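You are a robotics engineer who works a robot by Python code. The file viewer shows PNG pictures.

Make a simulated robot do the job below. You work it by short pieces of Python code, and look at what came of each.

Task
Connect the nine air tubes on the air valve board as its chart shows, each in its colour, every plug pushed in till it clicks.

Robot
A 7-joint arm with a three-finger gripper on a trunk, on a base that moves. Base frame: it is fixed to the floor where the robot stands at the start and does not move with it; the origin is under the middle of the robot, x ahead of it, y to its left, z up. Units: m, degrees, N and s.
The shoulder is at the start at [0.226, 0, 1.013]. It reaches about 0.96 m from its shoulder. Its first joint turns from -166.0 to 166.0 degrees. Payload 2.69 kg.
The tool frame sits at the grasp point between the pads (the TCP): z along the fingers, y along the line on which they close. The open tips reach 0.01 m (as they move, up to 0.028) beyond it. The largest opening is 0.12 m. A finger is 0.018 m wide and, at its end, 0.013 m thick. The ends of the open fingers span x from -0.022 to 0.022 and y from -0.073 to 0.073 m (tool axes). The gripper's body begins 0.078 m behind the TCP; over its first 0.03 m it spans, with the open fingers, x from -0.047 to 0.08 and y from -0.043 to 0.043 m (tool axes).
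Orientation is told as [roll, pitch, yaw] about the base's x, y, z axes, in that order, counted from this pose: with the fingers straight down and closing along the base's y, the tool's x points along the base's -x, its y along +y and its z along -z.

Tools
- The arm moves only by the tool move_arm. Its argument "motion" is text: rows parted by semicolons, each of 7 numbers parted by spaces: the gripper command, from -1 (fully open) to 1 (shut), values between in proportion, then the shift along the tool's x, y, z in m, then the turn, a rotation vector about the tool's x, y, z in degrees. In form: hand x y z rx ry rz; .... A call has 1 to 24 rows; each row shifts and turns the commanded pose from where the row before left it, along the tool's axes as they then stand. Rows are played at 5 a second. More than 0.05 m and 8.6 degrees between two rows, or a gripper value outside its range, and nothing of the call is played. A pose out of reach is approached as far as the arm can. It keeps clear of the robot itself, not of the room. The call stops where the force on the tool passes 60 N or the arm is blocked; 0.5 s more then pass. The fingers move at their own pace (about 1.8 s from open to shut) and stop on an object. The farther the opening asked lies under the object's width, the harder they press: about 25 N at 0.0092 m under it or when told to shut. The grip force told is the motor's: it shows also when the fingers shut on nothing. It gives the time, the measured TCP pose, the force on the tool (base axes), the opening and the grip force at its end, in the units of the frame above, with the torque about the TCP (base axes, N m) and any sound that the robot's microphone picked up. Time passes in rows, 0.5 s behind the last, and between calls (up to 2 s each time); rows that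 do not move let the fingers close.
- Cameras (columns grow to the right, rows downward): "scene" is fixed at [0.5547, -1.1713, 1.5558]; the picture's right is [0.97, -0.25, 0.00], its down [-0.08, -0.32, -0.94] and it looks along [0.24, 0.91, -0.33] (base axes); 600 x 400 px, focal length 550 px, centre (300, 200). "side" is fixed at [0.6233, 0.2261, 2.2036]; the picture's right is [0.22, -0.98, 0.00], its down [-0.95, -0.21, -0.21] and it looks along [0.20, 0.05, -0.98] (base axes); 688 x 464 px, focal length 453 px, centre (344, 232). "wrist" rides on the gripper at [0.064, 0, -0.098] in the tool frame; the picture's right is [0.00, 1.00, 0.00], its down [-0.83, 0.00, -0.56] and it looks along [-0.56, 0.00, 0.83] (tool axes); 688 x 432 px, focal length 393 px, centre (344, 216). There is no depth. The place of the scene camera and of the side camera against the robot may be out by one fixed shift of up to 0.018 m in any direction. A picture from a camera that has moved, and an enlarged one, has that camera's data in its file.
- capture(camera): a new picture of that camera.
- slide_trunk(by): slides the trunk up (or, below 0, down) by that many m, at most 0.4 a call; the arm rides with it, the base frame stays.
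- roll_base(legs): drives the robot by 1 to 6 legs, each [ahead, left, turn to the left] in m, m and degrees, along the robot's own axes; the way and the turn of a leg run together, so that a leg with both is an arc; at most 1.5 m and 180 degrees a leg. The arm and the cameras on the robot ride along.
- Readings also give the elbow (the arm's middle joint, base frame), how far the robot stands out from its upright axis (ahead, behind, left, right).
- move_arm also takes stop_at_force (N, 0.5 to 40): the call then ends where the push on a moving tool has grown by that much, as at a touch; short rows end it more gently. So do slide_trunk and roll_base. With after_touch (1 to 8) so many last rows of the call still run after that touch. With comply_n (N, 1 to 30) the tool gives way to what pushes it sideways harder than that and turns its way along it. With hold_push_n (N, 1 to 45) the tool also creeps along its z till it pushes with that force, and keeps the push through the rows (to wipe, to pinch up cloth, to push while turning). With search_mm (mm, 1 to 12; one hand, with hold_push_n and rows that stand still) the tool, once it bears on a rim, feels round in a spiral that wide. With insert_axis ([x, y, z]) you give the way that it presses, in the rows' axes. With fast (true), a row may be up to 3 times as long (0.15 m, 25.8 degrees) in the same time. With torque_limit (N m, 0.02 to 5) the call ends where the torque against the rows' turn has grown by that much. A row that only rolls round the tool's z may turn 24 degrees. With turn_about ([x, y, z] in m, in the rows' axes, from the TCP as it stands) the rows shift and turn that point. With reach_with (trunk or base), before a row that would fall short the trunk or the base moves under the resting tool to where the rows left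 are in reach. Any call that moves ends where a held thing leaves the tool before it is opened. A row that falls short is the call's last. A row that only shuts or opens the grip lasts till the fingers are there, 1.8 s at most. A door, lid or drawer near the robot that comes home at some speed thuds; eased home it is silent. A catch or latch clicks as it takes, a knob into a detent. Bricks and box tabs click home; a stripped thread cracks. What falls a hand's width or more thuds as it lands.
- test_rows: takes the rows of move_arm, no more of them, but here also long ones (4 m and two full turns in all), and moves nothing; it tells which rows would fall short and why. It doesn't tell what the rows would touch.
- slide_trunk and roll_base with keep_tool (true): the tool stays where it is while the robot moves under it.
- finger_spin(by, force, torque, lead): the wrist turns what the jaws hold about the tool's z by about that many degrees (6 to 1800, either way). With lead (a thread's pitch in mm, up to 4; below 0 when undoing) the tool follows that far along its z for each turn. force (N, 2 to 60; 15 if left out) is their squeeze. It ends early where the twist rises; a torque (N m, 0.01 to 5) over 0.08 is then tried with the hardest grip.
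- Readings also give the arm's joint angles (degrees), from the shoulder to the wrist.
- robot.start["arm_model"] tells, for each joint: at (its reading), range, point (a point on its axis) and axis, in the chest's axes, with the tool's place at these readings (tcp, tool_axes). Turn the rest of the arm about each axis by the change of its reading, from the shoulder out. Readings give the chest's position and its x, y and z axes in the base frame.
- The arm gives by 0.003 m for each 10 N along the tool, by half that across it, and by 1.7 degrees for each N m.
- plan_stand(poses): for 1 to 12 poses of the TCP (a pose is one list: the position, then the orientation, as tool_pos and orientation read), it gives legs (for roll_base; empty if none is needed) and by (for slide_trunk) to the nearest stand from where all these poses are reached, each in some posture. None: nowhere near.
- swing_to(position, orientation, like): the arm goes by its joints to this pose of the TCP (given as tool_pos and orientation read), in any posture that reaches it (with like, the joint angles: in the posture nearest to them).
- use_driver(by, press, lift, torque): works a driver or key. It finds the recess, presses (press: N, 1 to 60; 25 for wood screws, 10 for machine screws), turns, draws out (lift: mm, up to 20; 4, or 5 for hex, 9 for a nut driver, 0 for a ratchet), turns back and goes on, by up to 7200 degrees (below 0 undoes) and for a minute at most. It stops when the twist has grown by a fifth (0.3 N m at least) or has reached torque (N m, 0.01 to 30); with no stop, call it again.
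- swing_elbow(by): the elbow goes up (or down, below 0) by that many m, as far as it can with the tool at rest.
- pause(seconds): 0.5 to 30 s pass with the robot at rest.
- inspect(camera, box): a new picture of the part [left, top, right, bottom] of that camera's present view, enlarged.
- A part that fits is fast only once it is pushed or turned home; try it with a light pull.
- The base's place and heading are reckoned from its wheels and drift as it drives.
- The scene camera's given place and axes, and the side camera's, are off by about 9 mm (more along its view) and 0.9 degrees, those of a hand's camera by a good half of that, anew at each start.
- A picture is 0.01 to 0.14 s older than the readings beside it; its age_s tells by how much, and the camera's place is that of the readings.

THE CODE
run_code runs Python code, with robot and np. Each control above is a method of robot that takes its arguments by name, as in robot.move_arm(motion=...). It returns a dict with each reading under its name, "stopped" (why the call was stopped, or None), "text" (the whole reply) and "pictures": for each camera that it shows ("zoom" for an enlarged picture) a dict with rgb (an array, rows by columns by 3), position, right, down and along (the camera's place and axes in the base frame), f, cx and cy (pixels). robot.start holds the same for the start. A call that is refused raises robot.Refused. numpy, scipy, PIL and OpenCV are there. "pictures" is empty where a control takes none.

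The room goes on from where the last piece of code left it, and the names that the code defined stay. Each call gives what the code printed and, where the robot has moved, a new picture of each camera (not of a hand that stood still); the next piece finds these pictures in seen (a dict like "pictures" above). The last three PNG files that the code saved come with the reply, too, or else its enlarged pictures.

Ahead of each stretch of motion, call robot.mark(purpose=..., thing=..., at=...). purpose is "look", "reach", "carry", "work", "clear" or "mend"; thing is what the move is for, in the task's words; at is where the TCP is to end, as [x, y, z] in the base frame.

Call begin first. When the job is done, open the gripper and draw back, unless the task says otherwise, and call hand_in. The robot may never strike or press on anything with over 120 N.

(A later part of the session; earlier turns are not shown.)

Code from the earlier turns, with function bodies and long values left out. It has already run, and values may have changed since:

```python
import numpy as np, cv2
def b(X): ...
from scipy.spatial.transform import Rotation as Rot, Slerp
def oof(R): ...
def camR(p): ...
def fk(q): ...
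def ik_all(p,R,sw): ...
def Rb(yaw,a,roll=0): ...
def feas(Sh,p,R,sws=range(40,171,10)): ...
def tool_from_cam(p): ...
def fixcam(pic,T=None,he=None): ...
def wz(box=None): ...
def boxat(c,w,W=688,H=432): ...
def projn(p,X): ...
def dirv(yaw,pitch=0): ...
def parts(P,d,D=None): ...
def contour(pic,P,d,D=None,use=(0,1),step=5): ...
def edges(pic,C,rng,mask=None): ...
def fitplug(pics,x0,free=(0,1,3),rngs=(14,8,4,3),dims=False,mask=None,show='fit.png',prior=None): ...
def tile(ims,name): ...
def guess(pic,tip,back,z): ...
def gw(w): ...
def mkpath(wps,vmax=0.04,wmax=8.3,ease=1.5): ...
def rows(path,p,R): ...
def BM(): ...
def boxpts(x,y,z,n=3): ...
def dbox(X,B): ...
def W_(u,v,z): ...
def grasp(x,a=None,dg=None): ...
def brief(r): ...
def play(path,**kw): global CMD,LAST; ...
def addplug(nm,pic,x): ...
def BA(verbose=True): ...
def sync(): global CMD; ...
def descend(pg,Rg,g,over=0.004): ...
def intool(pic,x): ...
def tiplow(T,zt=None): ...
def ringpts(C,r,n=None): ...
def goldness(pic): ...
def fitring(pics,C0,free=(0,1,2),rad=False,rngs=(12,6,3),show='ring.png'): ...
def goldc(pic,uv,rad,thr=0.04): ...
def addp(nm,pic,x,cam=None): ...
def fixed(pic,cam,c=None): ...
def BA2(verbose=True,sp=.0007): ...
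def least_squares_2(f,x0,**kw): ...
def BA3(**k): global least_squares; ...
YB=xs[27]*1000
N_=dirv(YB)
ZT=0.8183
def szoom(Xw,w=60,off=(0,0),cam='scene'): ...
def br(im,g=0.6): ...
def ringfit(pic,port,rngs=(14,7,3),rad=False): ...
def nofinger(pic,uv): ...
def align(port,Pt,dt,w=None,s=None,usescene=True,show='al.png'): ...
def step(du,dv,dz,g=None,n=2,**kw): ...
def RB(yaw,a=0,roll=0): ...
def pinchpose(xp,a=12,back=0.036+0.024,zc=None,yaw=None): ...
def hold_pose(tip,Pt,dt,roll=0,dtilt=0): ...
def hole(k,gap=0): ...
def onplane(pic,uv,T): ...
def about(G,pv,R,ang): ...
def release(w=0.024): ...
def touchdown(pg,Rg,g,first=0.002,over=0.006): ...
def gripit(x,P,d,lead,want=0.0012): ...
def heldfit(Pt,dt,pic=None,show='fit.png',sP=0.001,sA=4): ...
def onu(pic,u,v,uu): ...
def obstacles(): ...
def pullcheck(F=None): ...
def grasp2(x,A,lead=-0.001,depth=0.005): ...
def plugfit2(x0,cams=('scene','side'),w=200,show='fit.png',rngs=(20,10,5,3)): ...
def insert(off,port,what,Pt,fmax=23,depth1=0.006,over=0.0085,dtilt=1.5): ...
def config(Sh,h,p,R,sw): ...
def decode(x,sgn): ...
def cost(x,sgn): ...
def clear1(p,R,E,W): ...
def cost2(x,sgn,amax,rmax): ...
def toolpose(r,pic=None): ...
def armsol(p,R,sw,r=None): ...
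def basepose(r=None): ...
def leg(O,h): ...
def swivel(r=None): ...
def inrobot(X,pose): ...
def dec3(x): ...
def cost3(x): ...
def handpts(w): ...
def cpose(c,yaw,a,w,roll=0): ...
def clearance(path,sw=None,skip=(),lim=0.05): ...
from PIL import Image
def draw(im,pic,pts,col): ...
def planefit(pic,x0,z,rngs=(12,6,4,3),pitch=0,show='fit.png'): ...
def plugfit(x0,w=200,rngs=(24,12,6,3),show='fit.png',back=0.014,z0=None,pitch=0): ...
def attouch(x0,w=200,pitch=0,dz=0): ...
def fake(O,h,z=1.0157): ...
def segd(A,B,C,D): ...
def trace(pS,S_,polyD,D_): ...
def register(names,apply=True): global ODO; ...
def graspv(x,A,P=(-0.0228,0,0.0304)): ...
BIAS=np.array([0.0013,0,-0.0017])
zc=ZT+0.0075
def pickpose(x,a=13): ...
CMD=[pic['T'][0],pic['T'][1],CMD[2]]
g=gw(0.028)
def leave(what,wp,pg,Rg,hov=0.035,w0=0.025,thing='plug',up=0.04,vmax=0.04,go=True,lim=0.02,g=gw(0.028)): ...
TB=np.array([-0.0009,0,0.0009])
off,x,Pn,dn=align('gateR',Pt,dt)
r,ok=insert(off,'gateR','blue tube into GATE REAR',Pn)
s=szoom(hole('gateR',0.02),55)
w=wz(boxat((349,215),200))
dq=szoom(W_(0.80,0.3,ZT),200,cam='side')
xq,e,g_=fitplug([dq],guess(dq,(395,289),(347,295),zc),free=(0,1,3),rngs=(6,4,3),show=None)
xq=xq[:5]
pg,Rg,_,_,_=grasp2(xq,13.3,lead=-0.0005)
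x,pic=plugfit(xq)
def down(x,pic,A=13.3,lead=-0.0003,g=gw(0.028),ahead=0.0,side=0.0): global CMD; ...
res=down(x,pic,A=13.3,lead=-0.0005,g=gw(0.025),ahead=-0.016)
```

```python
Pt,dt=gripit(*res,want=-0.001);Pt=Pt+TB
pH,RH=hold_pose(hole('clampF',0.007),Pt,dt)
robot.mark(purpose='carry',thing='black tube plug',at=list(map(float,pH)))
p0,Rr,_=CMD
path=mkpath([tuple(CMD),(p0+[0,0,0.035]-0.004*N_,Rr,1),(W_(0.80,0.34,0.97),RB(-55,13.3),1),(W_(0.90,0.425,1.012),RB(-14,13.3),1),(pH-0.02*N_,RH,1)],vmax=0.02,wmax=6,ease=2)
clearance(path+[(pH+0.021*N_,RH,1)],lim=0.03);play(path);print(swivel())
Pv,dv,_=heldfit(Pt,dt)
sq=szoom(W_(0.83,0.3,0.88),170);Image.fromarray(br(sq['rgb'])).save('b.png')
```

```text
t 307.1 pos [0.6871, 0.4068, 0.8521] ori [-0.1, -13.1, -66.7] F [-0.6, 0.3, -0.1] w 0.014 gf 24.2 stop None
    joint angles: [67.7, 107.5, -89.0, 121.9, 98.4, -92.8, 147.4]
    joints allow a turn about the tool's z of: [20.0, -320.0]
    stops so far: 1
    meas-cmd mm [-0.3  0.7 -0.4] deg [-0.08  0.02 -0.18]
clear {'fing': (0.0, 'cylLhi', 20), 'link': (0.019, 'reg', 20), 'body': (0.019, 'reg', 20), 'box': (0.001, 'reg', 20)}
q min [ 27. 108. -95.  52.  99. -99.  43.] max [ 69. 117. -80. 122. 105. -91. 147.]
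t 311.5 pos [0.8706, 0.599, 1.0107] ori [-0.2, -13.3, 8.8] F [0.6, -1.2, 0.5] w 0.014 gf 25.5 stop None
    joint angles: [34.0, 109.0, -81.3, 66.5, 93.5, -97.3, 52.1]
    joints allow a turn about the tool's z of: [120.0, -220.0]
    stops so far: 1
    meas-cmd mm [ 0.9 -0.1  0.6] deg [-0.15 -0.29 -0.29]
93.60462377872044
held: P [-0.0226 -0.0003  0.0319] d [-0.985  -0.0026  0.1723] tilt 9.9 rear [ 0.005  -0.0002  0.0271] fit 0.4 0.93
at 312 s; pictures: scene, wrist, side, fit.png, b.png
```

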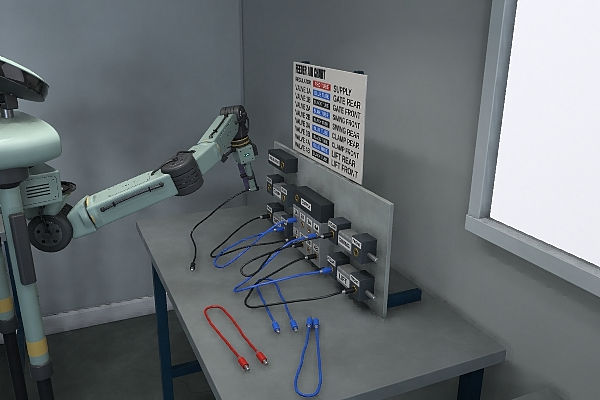

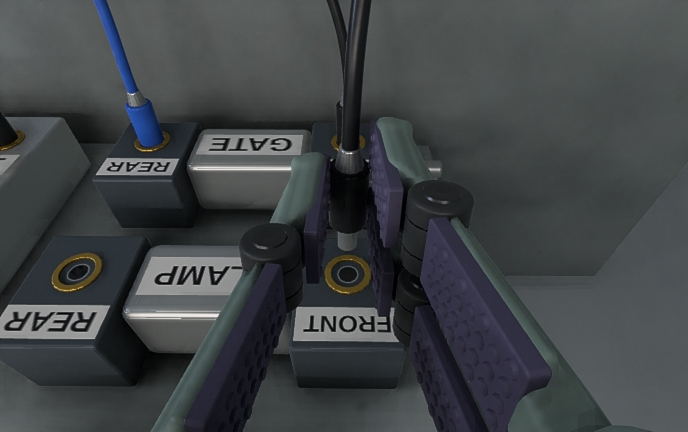

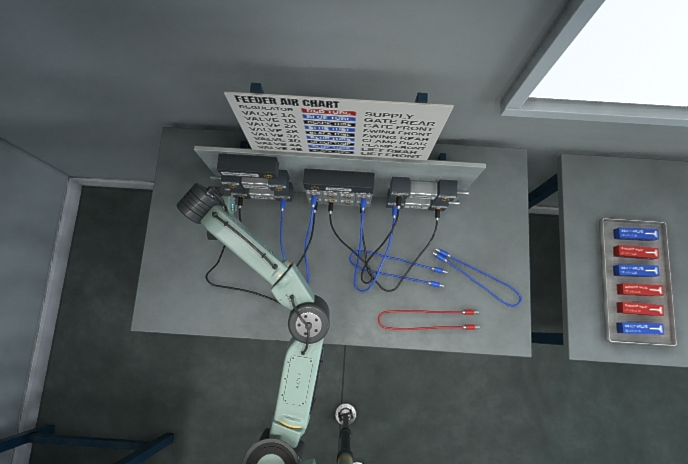

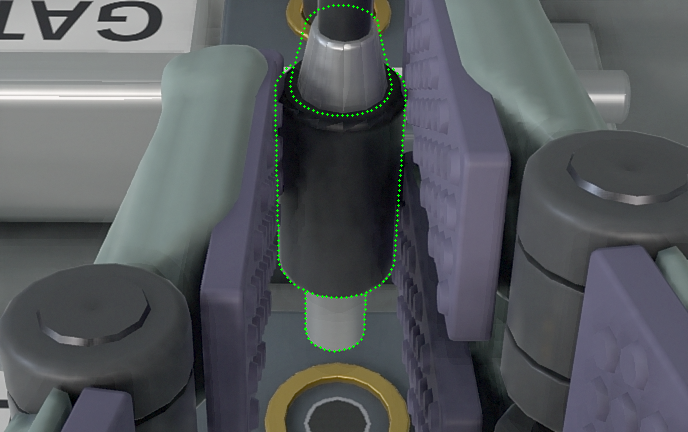

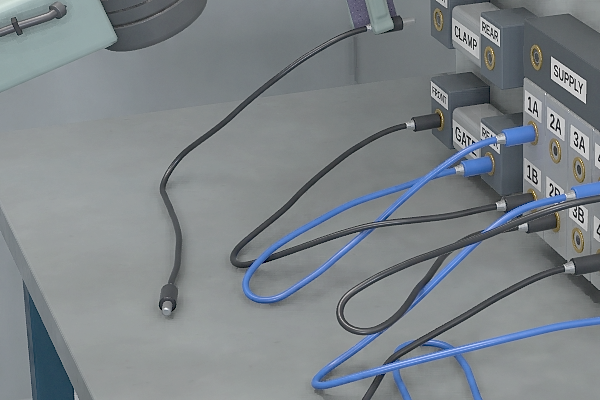

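```python
dt=np.array([dv[0],0,dv[2]]);Pt=Pv+BIAS;Pt[1]=0
pH,RH=hold_pose(hole('clampF',0.007),Pt,dt,dtilt=1.0)
play(mkpath([tuple(CMD),(pH,RH,1)],vmax=0.012,ease=1.5))
off,x,Pn,dn=align('clampF',Pt,dt)
```

```text
t 312.6 pos [0.8911, 0.6004, 1.0104] ori [0.1, -11.3, 8.7] F [0.2, -0.3, -0.5] w 0.014 gf 25.1 stop None
    joint angles: [29.9, 108.4, -82.1, 57.1, 93.2, -98.6, 46.8]
    joints allow a turn about the tool's z of: [120.0, -210.0]
    stops so far: 1
    meas-cmd mm [ 0.3 -2.   0.8] deg [ 0.16 -0.36 -0.33]
 ring off mm [-0.53 -0.1 ] 71 0.5
 ring off mm [-0.18 -0.06] 94 0.01
tip - hole mm (in,left,up) [-6.24 -0.94  0.43] yaw -0.1 pitch 1.3 fit 0.49 0.86 | held [-0.0218 -0.0003  0.0309] [-0.9847  0.0009  0.1745]
at 313 s; pictures: scene, wrist, side, al.png
```

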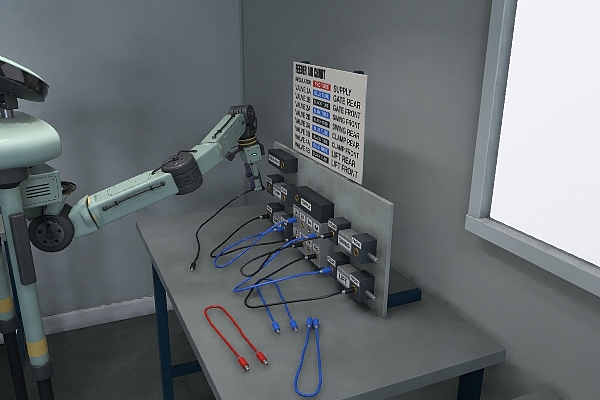

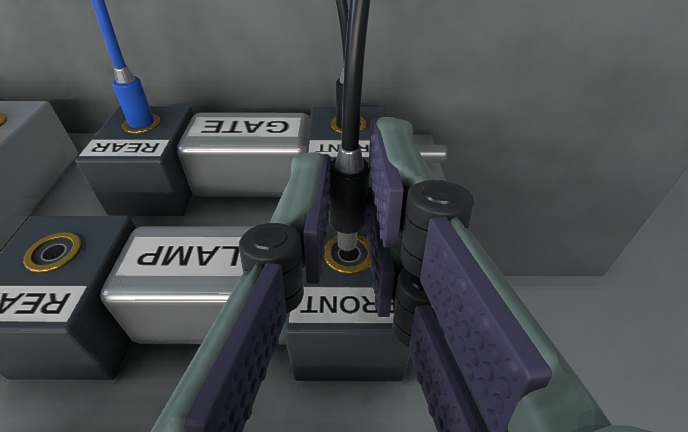

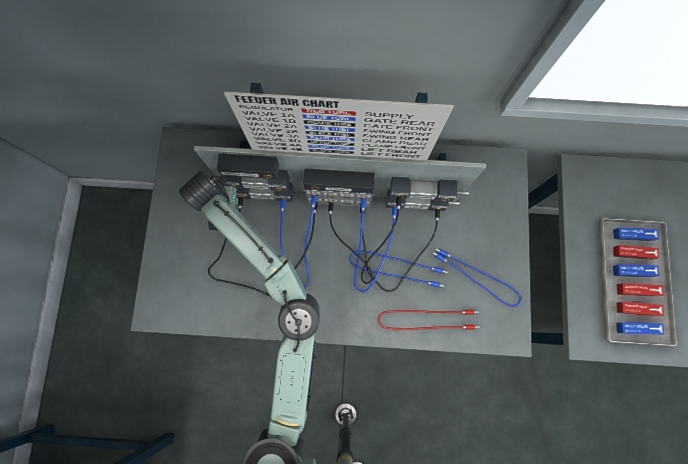

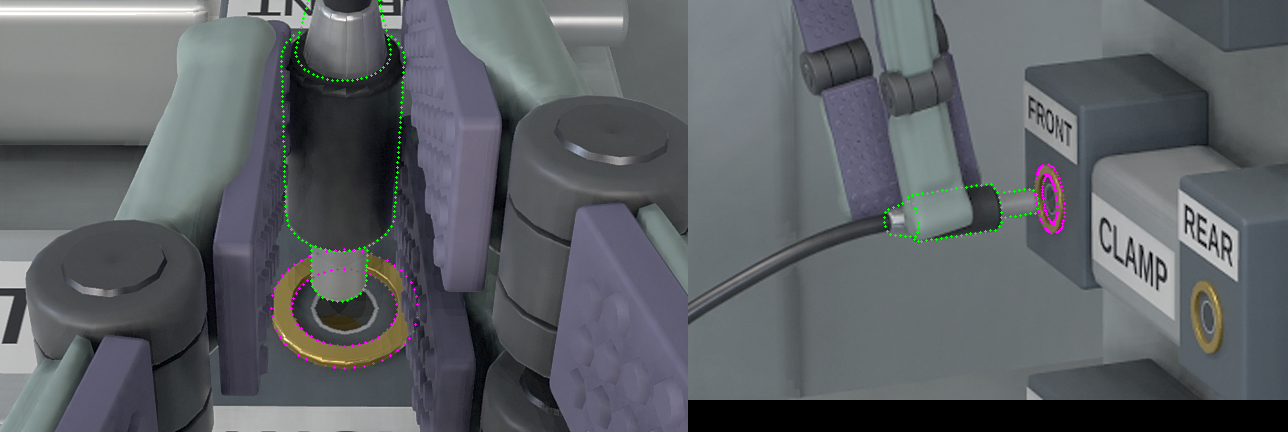

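```python
r,ok=insert(off,'clampF','black tube into CLAMP FRONT',Pn-0.018*dn,dtilt=3.8)
print(ok)
if ok:
    r=pullcheck();print('pull',np.array(r['contact_force'])@N_)
s=szoom(hole('clampF',0.02),55);w=wz(boxat((349,215),200));tile([br(w['rgb']),br(s['rgb'])],'a.png')
sq=szoom(W_(0.73,0.3,0.83),70);Image.fromarray(br(sq['rgb'])).save('b.png')
dq=szoom(W_(0.76,0.36,ZT),150,cam='side');Image.fromarray(br(dq['rgb'])).save('c.png')
```

```text
t 314.3 pos [0.9009, 0.6037, 1.0105] ori [0.0, -11.0, 8.6] F [-5.3, -0.8, -0.5] w 0.014 gf 25.1 stop None
    joint angles: [27.5, 108.1, -82.6, 52.2, 92.4, -98.9, 44.1]
    joints allow a turn about the tool's z of: [130.0, -210.0]
    stops so far: 1
    meas-cmd mm [-1.9 -0.5  0.6] deg [-0.08  0.3  -0.28]
t 316.2 pos [0.9099, 0.6051, 1.0109] ori [-0.2, -13.4, 8.7] F [-19.5, -6.5, -0.5] w 0.014 gf 25.1 stop None
    joint angles: [27.5, 108.5, -84.2, 52.3, 91.8, -96.4, 44.0]
    joints allow a turn about the tool's z of: [120.0, -210.0]
    heard: snap
    stops so far: 1
    meas-cmd mm [-7.5 -1.4  1.7] deg [-0.49  1.65 -0.23]
went [0.017  0.0046 0.0006] gap was 0.006238470764927186 torque [-0.16, 0.48, -0.04]
True
t 317.2 pos [0.909, 0.6055, 1.0103] ori [0.0, -15.3, 8.8] F [6.5, 2.0, 0.5] w 0.014 gf 24.7 stop None
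    mean force: [6.69, 1.4, 0.73]
    joint angles: [29.7, 108.5, -83.6, 57.0, 90.9, -94.8, 46.3]
    joints allow a turn about the tool's z of: [120.0, -210.0]
    stops so far: 1
    meas-cmd mm [1.9 0.6 1.1] deg [-0.   -0.2  -0.08]
pull 6.73365171011015
at 317 s; pictures: scene, wrist, side, a.png, b.png, c.png
```

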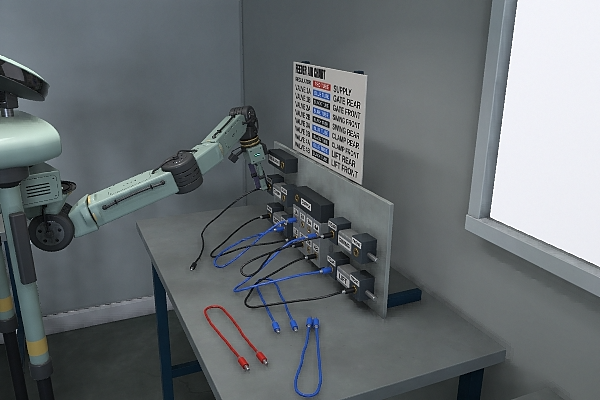

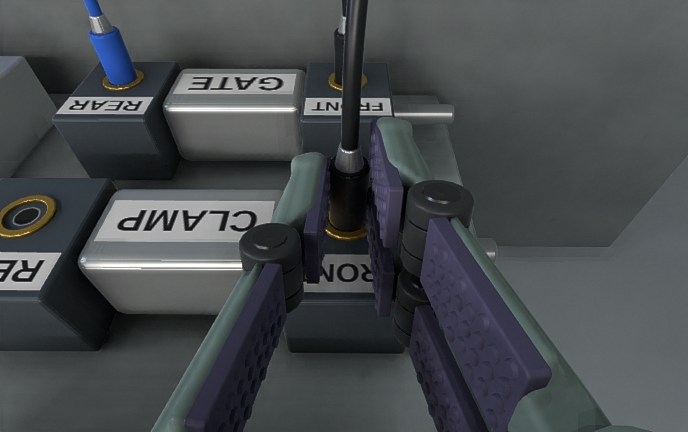

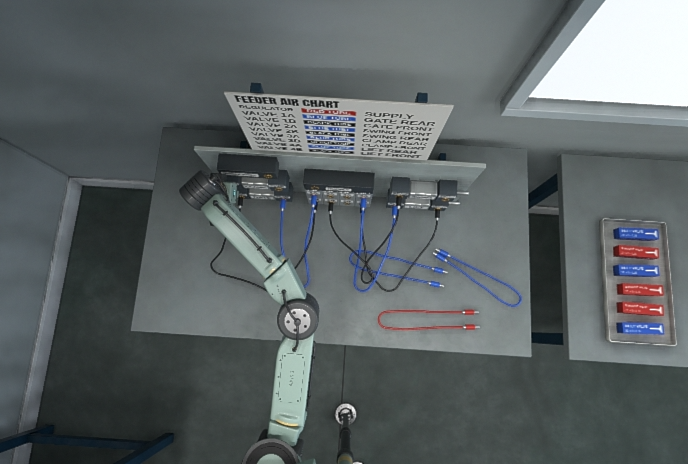

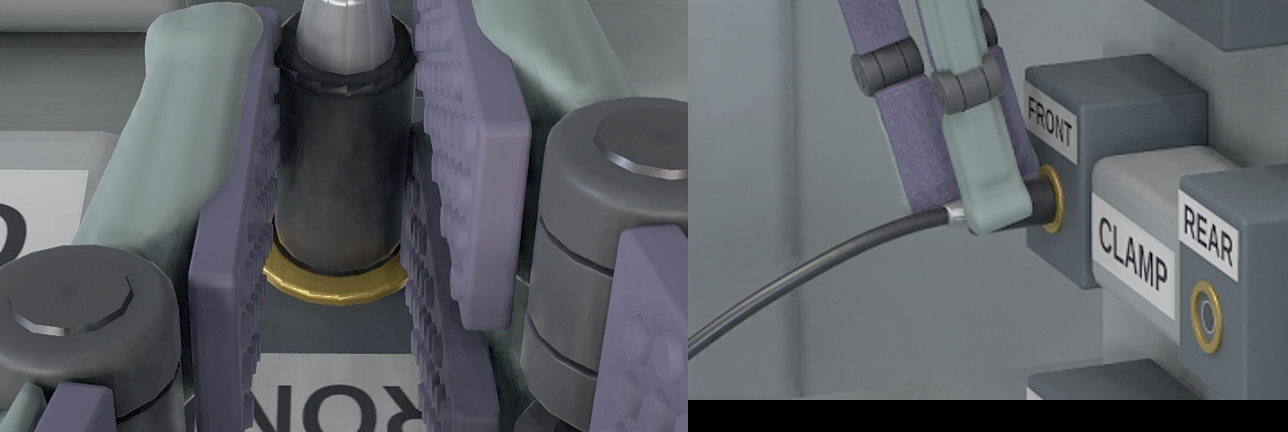

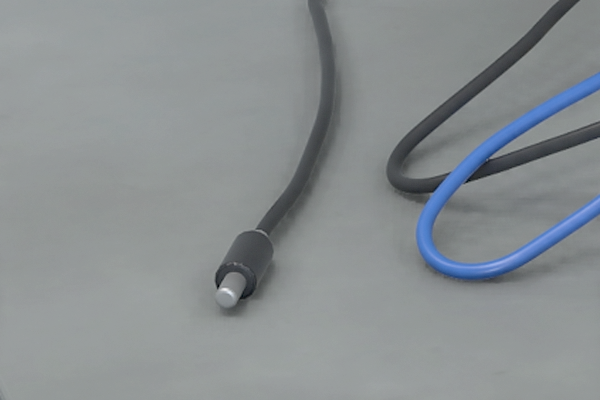

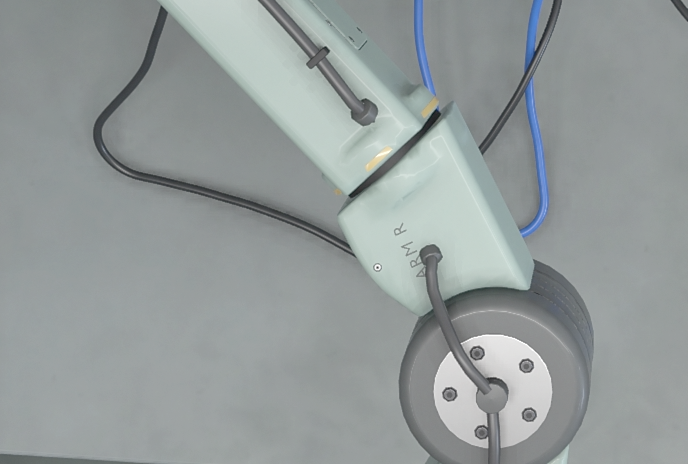

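```python
xq,e,g_=fitplug([sq],guess(sq,(226,297),(254,245),zc),free=(0,1,3),rngs=(10,6,3),show='fit.png');xq=xq[:5];print(b(xq[:3]),xq[3]-YB,e,g_)
for y in (xq[3]-YB,-110,-105,-100):
    pg,Rg=pickpose([*xq[:3],YB+y])
    print(round(y),[(sw,(armsol(pg,Rg,sw)[0]).round(0).astype(int).tolist()) for sw in (95,115,130)])
```

```text
[0.6933 0.2531 0.8258] -117.52234702318741 0.286034678198405 0.8909090909090909
-118 [(95, [70, 99, -84, 123, 102, -103, -171]), (115, [70, 116, -94, 123, 112, -86, -176]), (130, [68, 129, -102, 123, 120, -74, 178])]
-110 [(95, [70, 99, -84, 125, 101, -103, -177]), (115, [70, 116, -93, 125, 110, -86, 178]), (130, [68, 130, -101, 125, 118, -74, 173])]
-105 [(95, [70, 99, -84, 126, 100, -103, 179]), (115, [71, 116, -93, 126, 109, -86, 175]), (130, [69, 130, -101, 126, 117, -73, 169])]
-100 [(95, [70, 99, -84, 127, 100, -103, 175]), (115, [71, 117, -92, 127, 108, -85, 171]), (130, [69, 130, -100, 127, 116, -73, 166])]
at 317 s; pictures: fit.png
```

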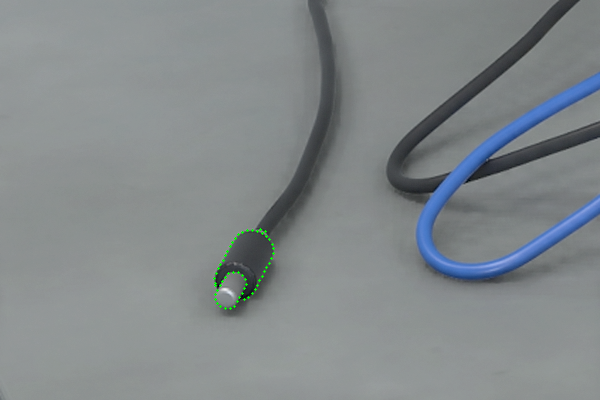

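```python
sync();p0,Rr=CMD[:2]
for y in (-117,-110,-105,-101,-98):
    pg,Rg=pickpose([*xq[:3],YB+y],13.3)
    path=mkpath([tuple(CMD),(p0+[0,0,0.04]-0.025*N_,Rr,g),(W_(0.83,0.35,1.03),RB(-45,13),g),(pg+[0,0,0.08],Rg,g),(pg,Rg,g)],vmax=0.045,ease=1)
    print(y,len(path),robot.test_rows(motion=';'.join(rows(path,*CMD[:2])))['text'][:500])
```

```text
-117 18 would fall short: row 15, 16, 17, 18 (row 15: the arm would meet the robot's body; short by 0.007 m and 3.0 degrees; another posture of the arm reaches the last pose; with reach_with the robot looks for a place from which the rows are in reach)
-110 18 would fall short: row 16, 17, 18 (row 16: the arm would meet the robot's body; short by 0.021 m and 3.0 degrees; another posture of the arm reaches the last pose; with reach_with the robot looks for a place from which the rows are in reach)
-105 17 would fall short: row 16, 17 (row 16: the arm would meet the robot's body; short by 0.007 m and 0.0 degrees; another posture of the arm reaches the last pose; with reach_with the robot looks for a place from which the rows are in reach)
-101 17 every row is in reach
-98 16 every row is in reach
at 317 s; pictures: scene, wrist, side
```

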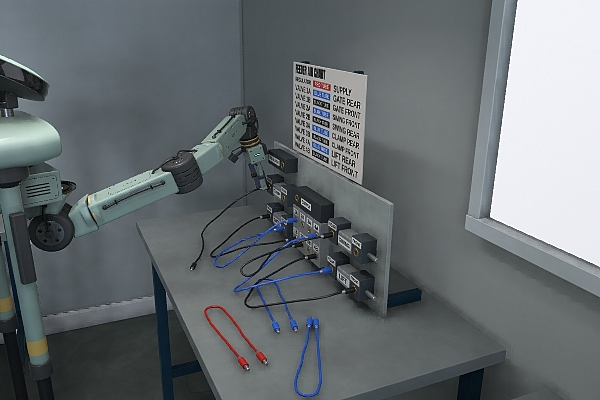

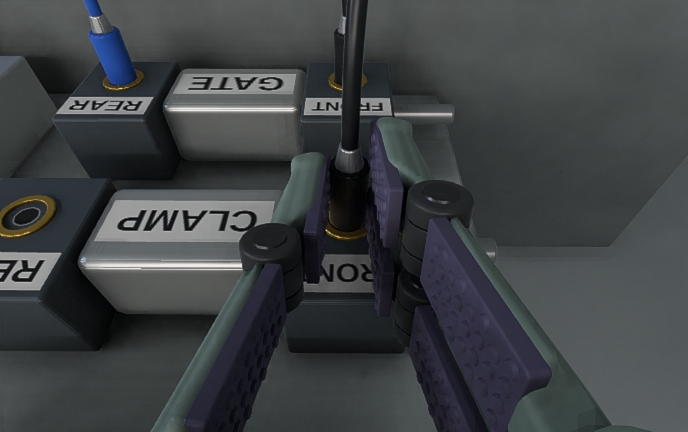

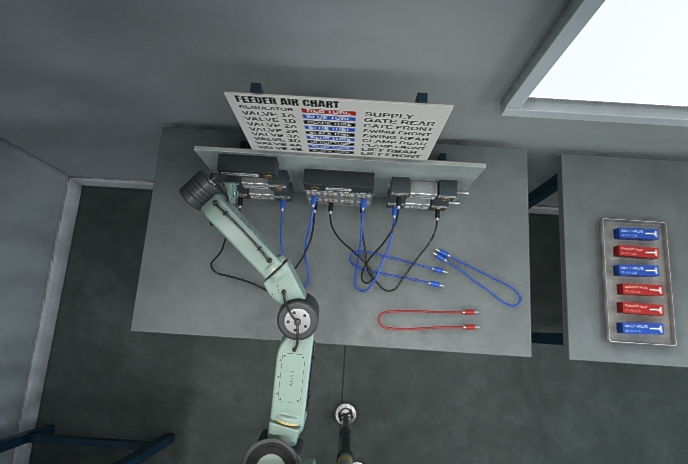

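```python
def virt(x,yaw):
    C=np.array(x[:3])-0.017*dirv(x[3]);return np.array([*(C+0.017*dirv(yaw)+0.001*dirv(yaw+90)),yaw,0])
xv=virt(xq,YB-99);pg,Rg,_,_,_=grasp2(xv,13.3,lead=-0.0008)
path=leave('black tube plug in CLAMP FRONT',[(W_(0.83,0.35,1.03),RB(-45,13),gw(0.03)),(pg+[0,0,0.08],Rg,gw(0.034))],pg,Rg,thing='black tube plug',g=gw(0.034))
x,pic=plugfit(xq,w=220)
```

```text
grasp: hand tilt 13.3 P [-0.0205  0.      0.0316] overlap 2.8 tip over table mm 0.7 touch True
t 318.4 pos [0.9078, 0.6057, 1.0102] ori [0.0, -15.4, 8.8] F [0.2, 0.1, 0.2] w 0.0251 gf 0.0 stop None
    mean force: [0.54, -0.34, 0.2]
    joint angles: [29.7, 108.4, -83.5, 57.1, 90.9, -94.8, 46.4]
    joints allow a turn about the tool's z of: [120.0, -210.0]
    stops so far: 1
    meas-cmd mm [-1.1  0.6  0.7] deg [ 0.09 -0.06 -0.09]
clear {'fing': (0.004, 'cylLhi', 0), 'box': (0.009, 'reg', 0)}
q min [  30.   97.  -83.   57.   91. -113.   46.] max [ 70. 111. -69. 126. 108. -96. 173.]
t 322.3 pos [0.6443, 0.3888, 0.8872] ori [-0.2, -13.3, -90.1] F [0.1, 0.1, 0.7] w 0.0337 gf 0.0 stop None
    joint angles: [72.0, 112.9, -85.0, 124.9, 109.5, -94.1, 169.6]
    joints allow a turn about the tool's z of: [0.0, -340.0]
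    stops so far: 1
    meas-cmd mm [-4.1  0.1  0.4] deg [ 0.    0.19 -0.19]
plug [0.6953 0.2508 0.8268] yaw -118.1 moved mm [ 2.2 -2.   1. ] fit 0.56 0.74 edge 2.15
at 322 s; pictures: scene, wrist, side, fit.png
```

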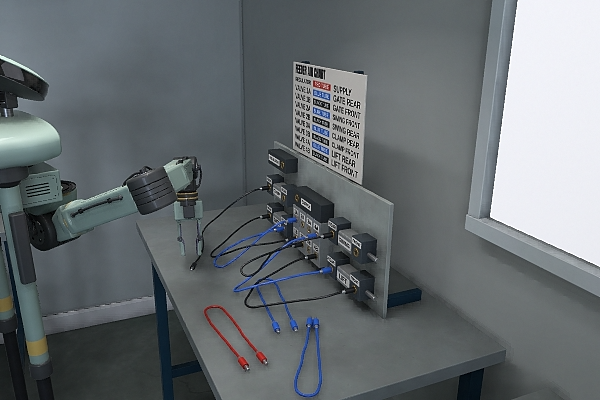

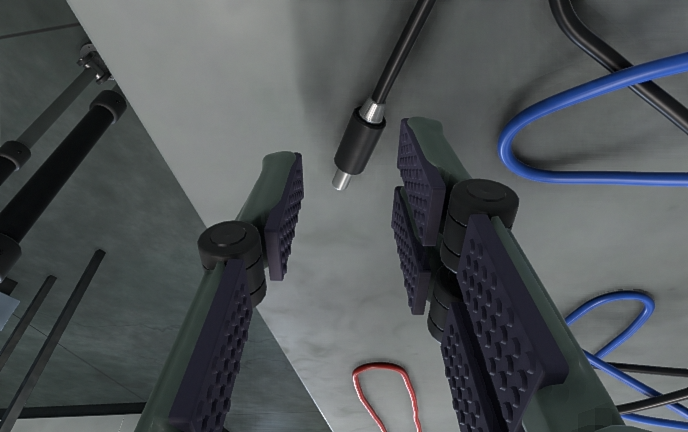

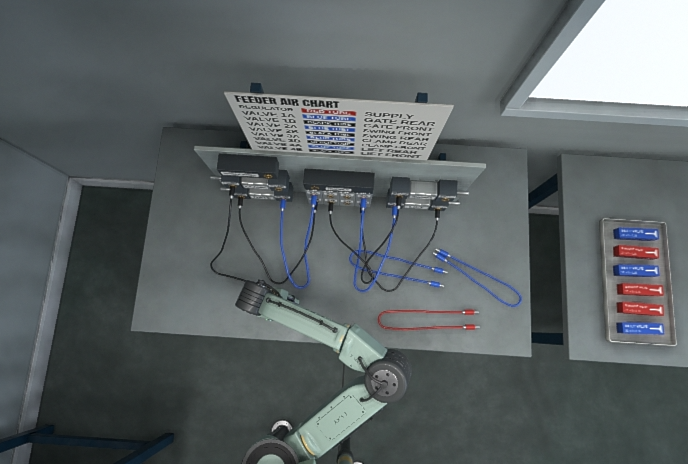

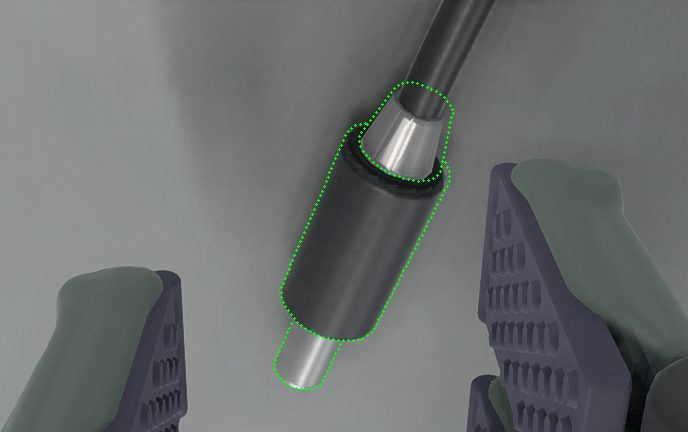

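```python
xx=x.copy();xx[2]=ZT+0.0075;xv=virt(xx,YB-99);pg,Rg,_,_,_=grasp2(xv,13.3,lead=-0.0008)
CMD=[pic['T'][0],pic['T'][1],CMD[2]]
r=touchdown(pg,Rg,gw(0.034),first=0.003)
sync();p0,Rr,_=CMD
play([(p0,Rr,gw(0.026)),(p0,Rr,gw(0.0185))])
xv2=xv.copy();xv2[3]-=4
res=attouch(xv2)
```

```text
grasp: hand tilt 13.3 P [-0.0205  0.      0.0316] overlap 2.8 tip over table mm 0.7 touch True
t 323.2 pos [0.6525, 0.3857, 0.8572] ori [-0.3, -13.3, -90.0] F [-0.5, -0.1, -0.2] w 0.0337 gf 0.1 stop None
    joint angles: [70.9, 111.4, -89.5, 125.0, 105.9, -91.5, 169.8]
    joints allow a turn about the tool's z of: [0.0, -340.0]
    stops so far: 1
    meas-cmd mm [ 1.7 -1.   0.9] deg [-0.    0.29 -0.12]
t 325.0 pos [0.6513, 0.3876, 0.854] ori [-0.2, -13.2, -90.0] F [-0.5, -0.3, 0.4] w 0.0337 gf 0.0 stop stopped in row 6: the force on the tool changed by as much as was asked; the commanded pose now lies on the row's line, as far along as the tool got
    joint angles: [70.8, 111.0, -89.9, 125.3, 105.3, -91.1, 170.2]
    joints allow a turn about the tool's z of: [0.0, -340.0]
    stops so far: 1
    stopped in row 6: the force on the tool changed by as much as was asked; the commanded pose now lies on the row's line, as far along as the tool got
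t 325.9 pos [0.6513, 0.3876, 0.854] ori [-0.2, -13.2, -90.0] F [-0.1, 0.4, 0.4] w 0.0186 gf 0.6 stop None
    mean force: [0.09, 0.15, 0.1]
    joint angles: [70.8, 111.0, -89.9, 125.3, 105.3, -91.1, 170.2]
    joints allow a turn about the tool's z of: [0.0, -340.0]
    stops so far: 1
    meas-cmd mm [ 0.4 -0.6  0.7] deg [-0.06 -0.07 -0.11]
plug [0.6993 0.2505 0.8279] yaw -101.6 moved mm [-2.5  1.3  2.1] fit 1.3 0.62 edge 1.04
table at 0.8204 in tool [-0.0209 -0.0026  0.0309] [-0.9727 -0.0464  0.2272] lead mm -0.42 rear overlap 2.36
at 326 s; pictures: scene, wrist, side, fit.png
```

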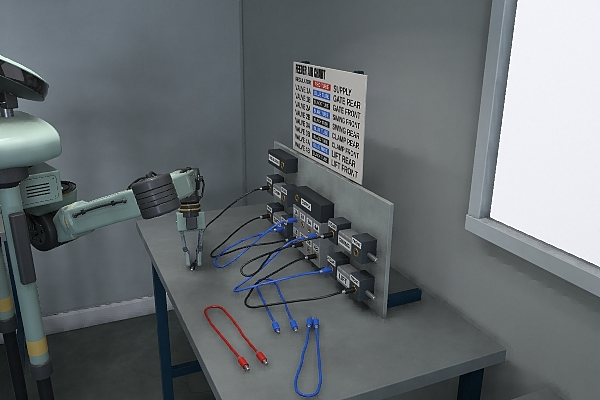

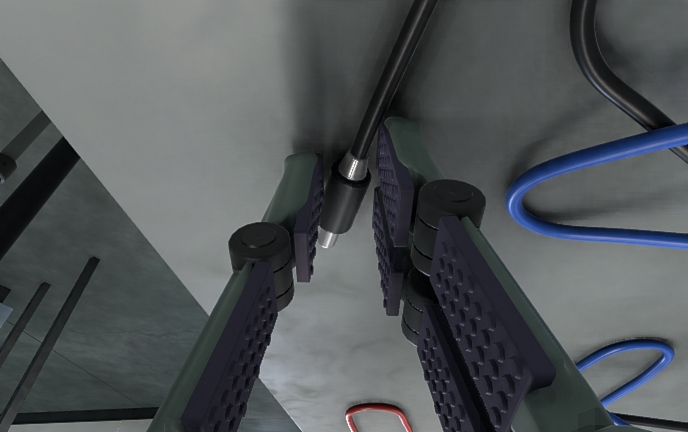

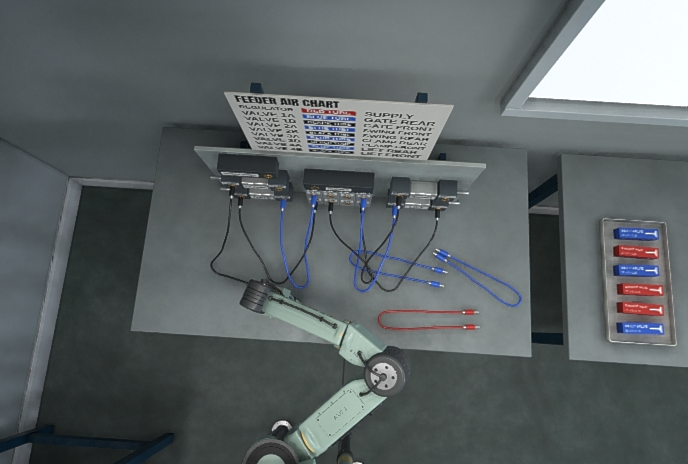

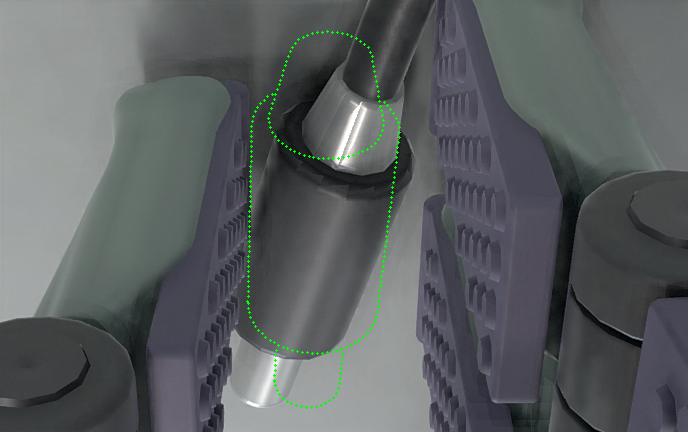

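```python
x1=x.copy();res=attouch(x1)
xr,P,d,_=res
for s_ in (0,0.014,0.028): print(s_,P-s_*d)
```

```text
plug [0.6959 0.2503 0.8279] yaw -113.6 moved mm [ 0.7 -0.4  1.1] fit 0.52 0.82 edge 1.99
table at 0.8204 in tool [-0.0217 -0.0059  0.0311] [-0.9422 -0.2516  0.2211] lead mm 1.73 rear overlap 0.73
0 [-0.0217 -0.0059  0.0311]
0.014 [-0.0085 -0.0023  0.028 ]
0.028 [0.0047 0.0012 0.025 ]
at 326 s; pictures: fit.png
```

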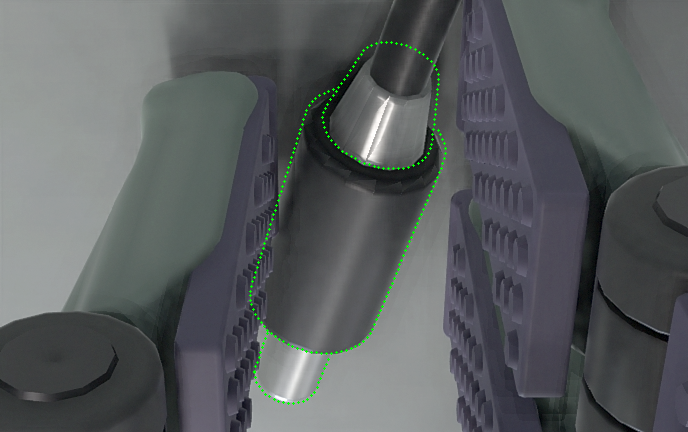

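```python
p0,Rr,g0=CMD;p1=p0+0.0021*dirv(YB-99)
play([(p1,Rr,g0),(p1,Rr,g0),(p1,Rr,1)])
xv3=np.array([*(p1+Rr@np.array([-0.0203,0,0.031])),YB-99,0])
res=attouch(xv3)
Pv,dv,_=heldfit(res[1]+TB,res[2],show='fit2.png')
```

```text
t 327.0 pos [0.6534, 0.3856, 0.8527] ori [-0.2, -13.2, -90.1] F [-0.2, -0.1, -0.6] w 0.0145 gf 24.7 stop None
    mean force: [0.12, 0.11, 0.15]
    joint angles: [71.1, 110.9, -89.9, 125.2, 105.2, -91.2, 169.8]
    joints allow a turn about the tool's z of: [0.0, -340.0]
    stops so far: 1
    meas-cmd mm [ 2.5 -0.5 -0.6] deg [-0.06 -0.08 -0.21]
plug [0.7018 0.2458 0.8267] yaw -102.2 moved mm [ 0.7 -2.7 -1. ] fit 0.87 0.84 edge 1.71
table at 0.8192 in tool [-0.0224 -0.0011  0.0313] [-0.9722 -0.0548  0.2277] lead mm 1.1 rear overlap 0.8
held: P [-0.025  -0.001   0.0347] d [-0.9698 -0.0587  0.2368] tilt 13.7 rear [0.0022 0.0006 0.0281] fit 0.38 0.82
at 327 s; pictures: scene, wrist, side, fit.png, fit2.png
```

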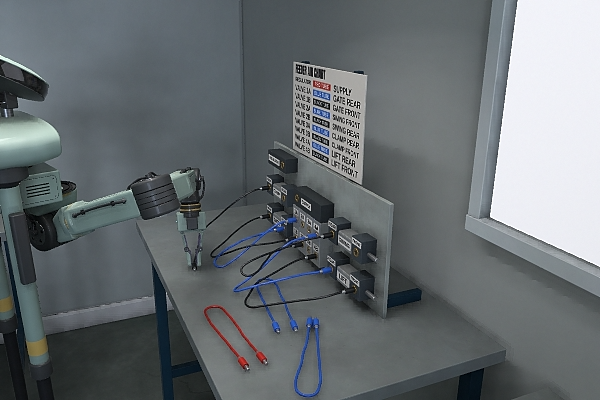

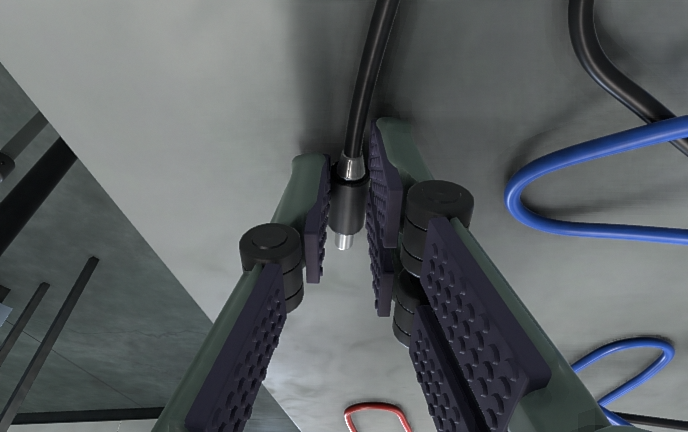

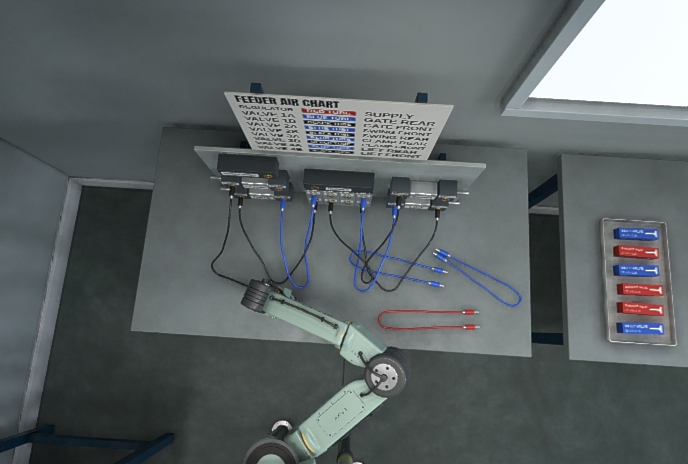

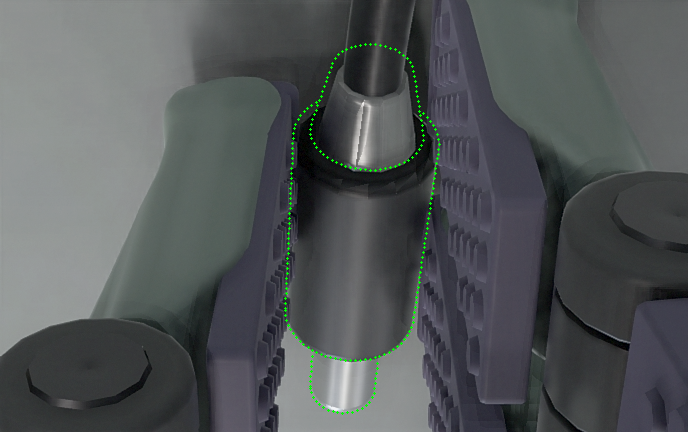

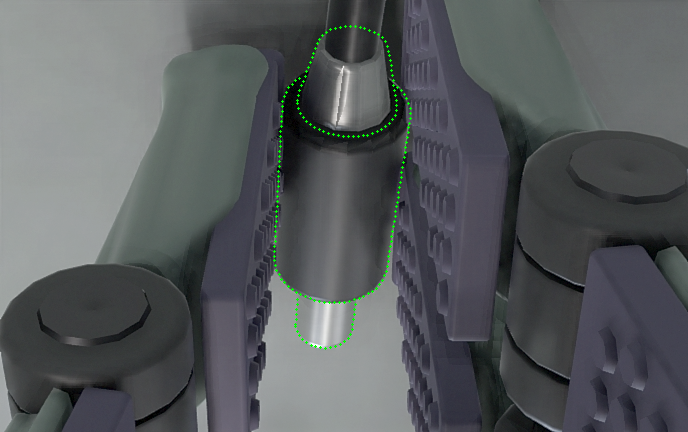

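```python
robot.mark(purpose='mend',thing='black tube plug',at=list(map(float,CMD[0]+0.015*N_)))
p0,Rr,_=CMD;piv=np.array(res[0][:3])-0.085*dirv(YB-102);piv[2]=p0[2]
def rotabout(p,R,piv,deg):
    Q=Rot.from_euler('z',deg,degrees=True).as_matrix();return piv+Q@(p-piv),Q@R
path=[(*rotabout(p0+[0,0,0.0007],Rr,piv,a),1) for a in (2,6,11,15)]
path+=[(path[-1][0],path[-1][1],gw(0.026))]
play(path)
x1=np.array([*(CMD[0]+CMD[1]@np.array([-0.0224,-0.002,0.032])),YB-99+15-8,0])
T=sync();x,pic=plugfit(x1,z0=tiplow(T)+0.0068);print(intool(pic,x))
```

```text
t 328.3 pos [0.6682, 0.3867, 0.8536] ori [-0.5, -13.3, -75.3] F [-0.1, 0.7, 0.4] w 0.0263 gf 0.2 stop None
    joint angles: [71.1, 109.5, -89.2, 125.0, 101.3, -91.8, 155.3]
    joints allow a turn about the tool's z of: [10.0, -330.0]
    stops so far: 1
    meas-cmd mm [0.9 0.1 0.8] deg [-0.19  0.24 -0.42]
plug [0.7184 0.2455 0.8266] yaw -97.7 moved mm [-4.9  0.9 -0.1] fit 1.29 0.56 edge 0.77
(array([-0.0198, -0.0068,  0.0316]), array([-0.9464, -0.232 ,  0.2249]))
at 328 s; pictures: scene, wrist, side, fit.png
```

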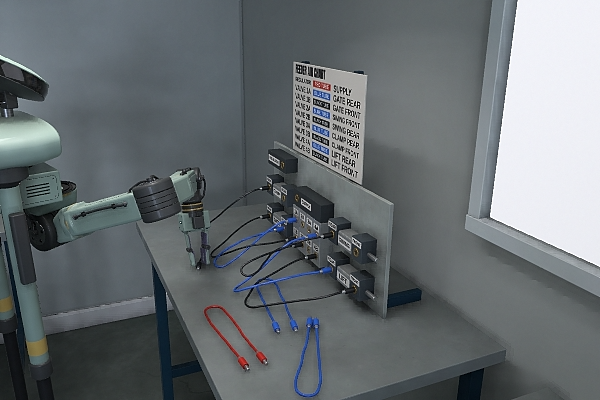

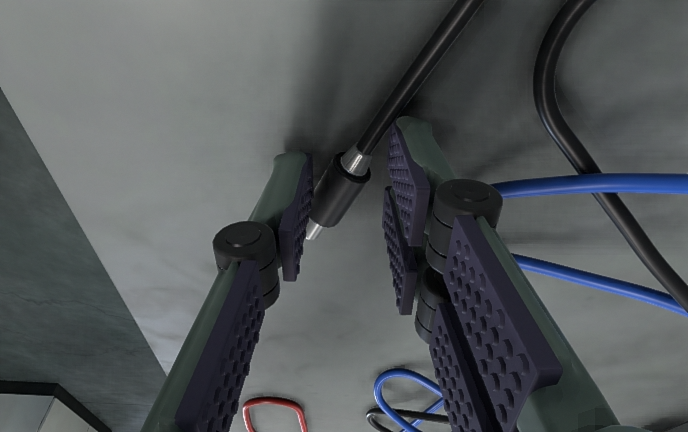

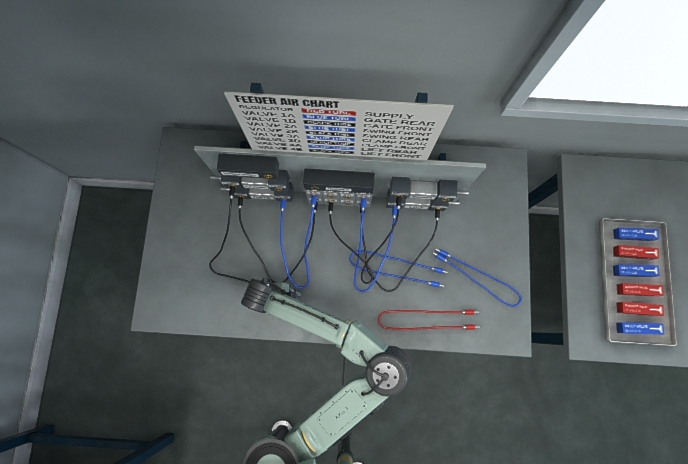

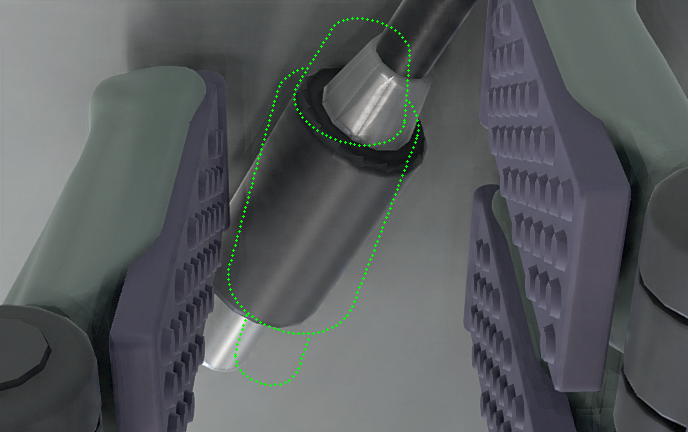

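```python
x1=guess(pic,(218,357),(372,108),tiplow(T)+0.0068)
x=planefit(pic,x1,tiplow(T)+0.0068,rngs=(16,8,4,3));print(intool(pic,x))
for y in (-112,-108,-106,-104,-102):
    xv=virt(np.array([*x[:2],ZT+0.0075,x[3],0]),YB+y);pg,Rg=pickpose(xv,13.3)
    path=mkpath([tuple(CMD),(pg+[0,0,0.002],Rg,g)],vmax=0.01,wmax=5,ease=1)
    print(y,robot.test_rows(motion=';'.join(rows(path,*CMD[:2])))['text'][:200])
```

```text
plug [0.7142 0.2467 0.8266] yaw -111.5 moved mm [-1.1  1.2  0. ] fit 1.09 0.66 edge 2.01
(array([-0.0181, -0.0109,  0.0313]), array([-0.8645, -0.4577,  0.2076]))
-112 every row is in reach
-108 every row is in reach
-106 every row is in reach
-104 every row is in reach
-102 every row is in reach
at 328 s; pictures: scene, wrist, side, fit.png
```

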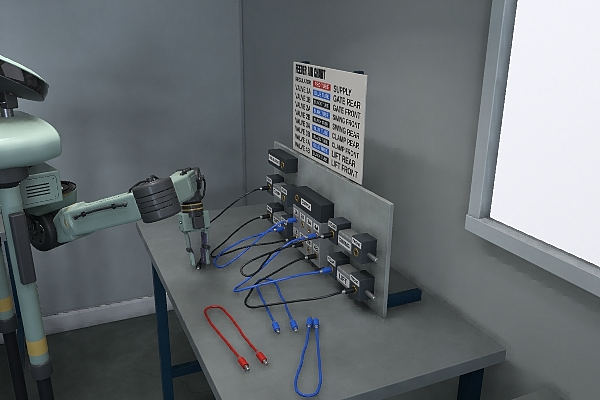

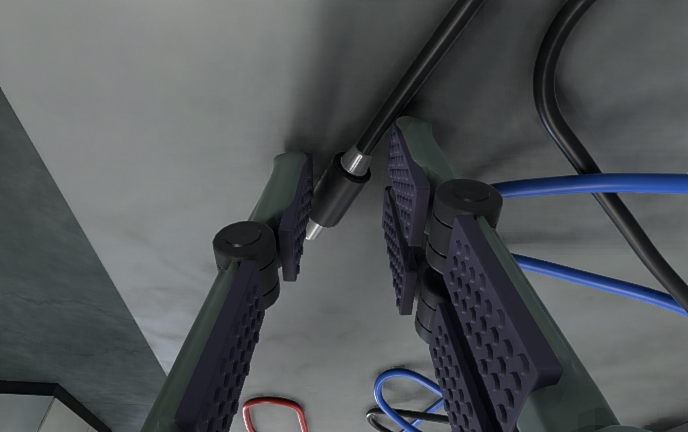

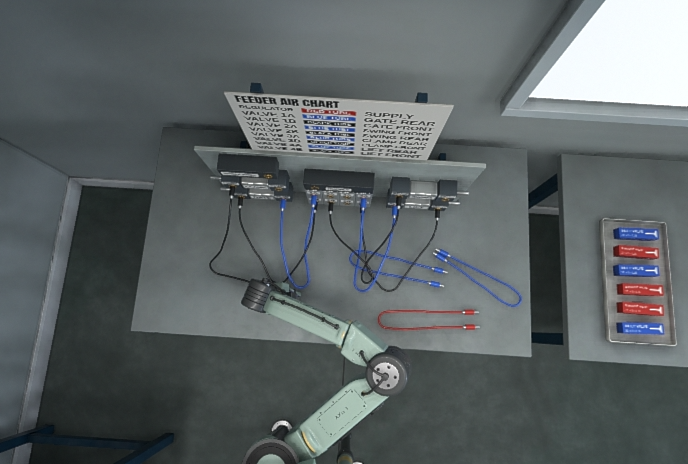

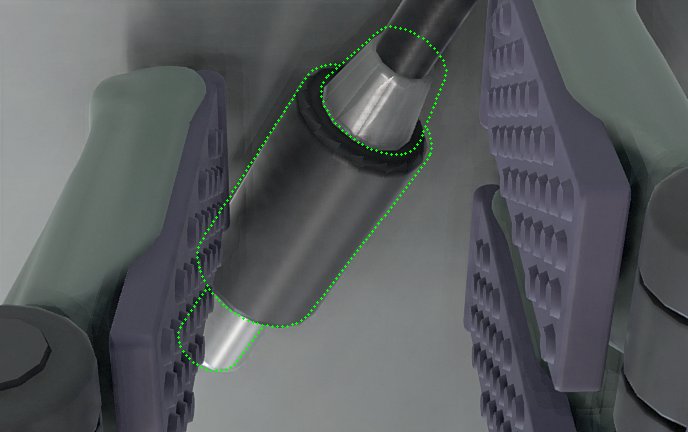

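```python
xx=np.array([*x[:2],ZT+0.0075,YB-110.5,0]);pg,Rg,_,_,_=grasp2(xx,13.3,lead=-0.0010);g=gw(0.026)
robot.mark(purpose='mend',thing='black tube plug',at=list(map(float,pg)))
CMD=[pic['T'][0],pic['T'][1],CMD[2]]
play(mkpath([tuple(CMD),(pg+[0,0,0.0035],Rg,g)],vmax=0.01,wmax=6,ease=1.5))
r=play([(pg+[0,0,z],Rg,g) for z in np.arange(0.0025,-0.0061,-0.0012)],stop_at_force=3.5)
res=attouch(xx);print(swivel())
```

```text
grasp: hand tilt 13.3 P [-0.0203  0.      0.0315] overlap 3.0 tip over table mm 0.7 touch True
t 330.0 pos [0.6686, 0.3853, 0.856] ori [0.2, -13.3, -100.1] F [0.1, 0.7, -0.2] w 0.0263 gf 0.0 stop None
    joint angles: [68.8, 122.3, -98.0, 121.1, 113.3, -81.1, 172.6]
    joints allow a turn about the tool's z of: [0.0, -350.0]
    stops so far: 1
    meas-cmd mm [-0.3 -0.6  0.7] deg [-0.04 -0.19  1.4 ]
t 331.4 pos [0.6681, 0.3854, 0.8527] ori [0.2, -13.3, -100.0] F [-0.5, 0.4, 1.1] w 0.0263 gf 0.0 stop stopped in row 5: the force on the tool changed by as much as was asked; the commanded pose now lies on the row's line, as far along as the tool got
    joint angles: [68.7, 122.0, -98.3, 121.2, 112.9, -81.0, 172.7]
    joints allow a turn about the tool's z of: [0.0, -350.0]
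    stops so far: 1
    stopped in row 5: the force on the tool changed by as much as was asked; the commanded pose now lies on the row's line, as far along as the tool got
plug [0.7141 0.247  0.8272] yaw -112.3 moved mm [-0.1  0.3  1.4] fit 0.99 0.79 edge 2.07
table at 0.8197 in tool [-0.0198  0.0005  0.0307] [-0.9712 -0.0604  0.2303] lead mm -1.66 rear overlap 3.38
121.87353653127593
at 331 s; pictures: scene, wrist, side, fit.png
```

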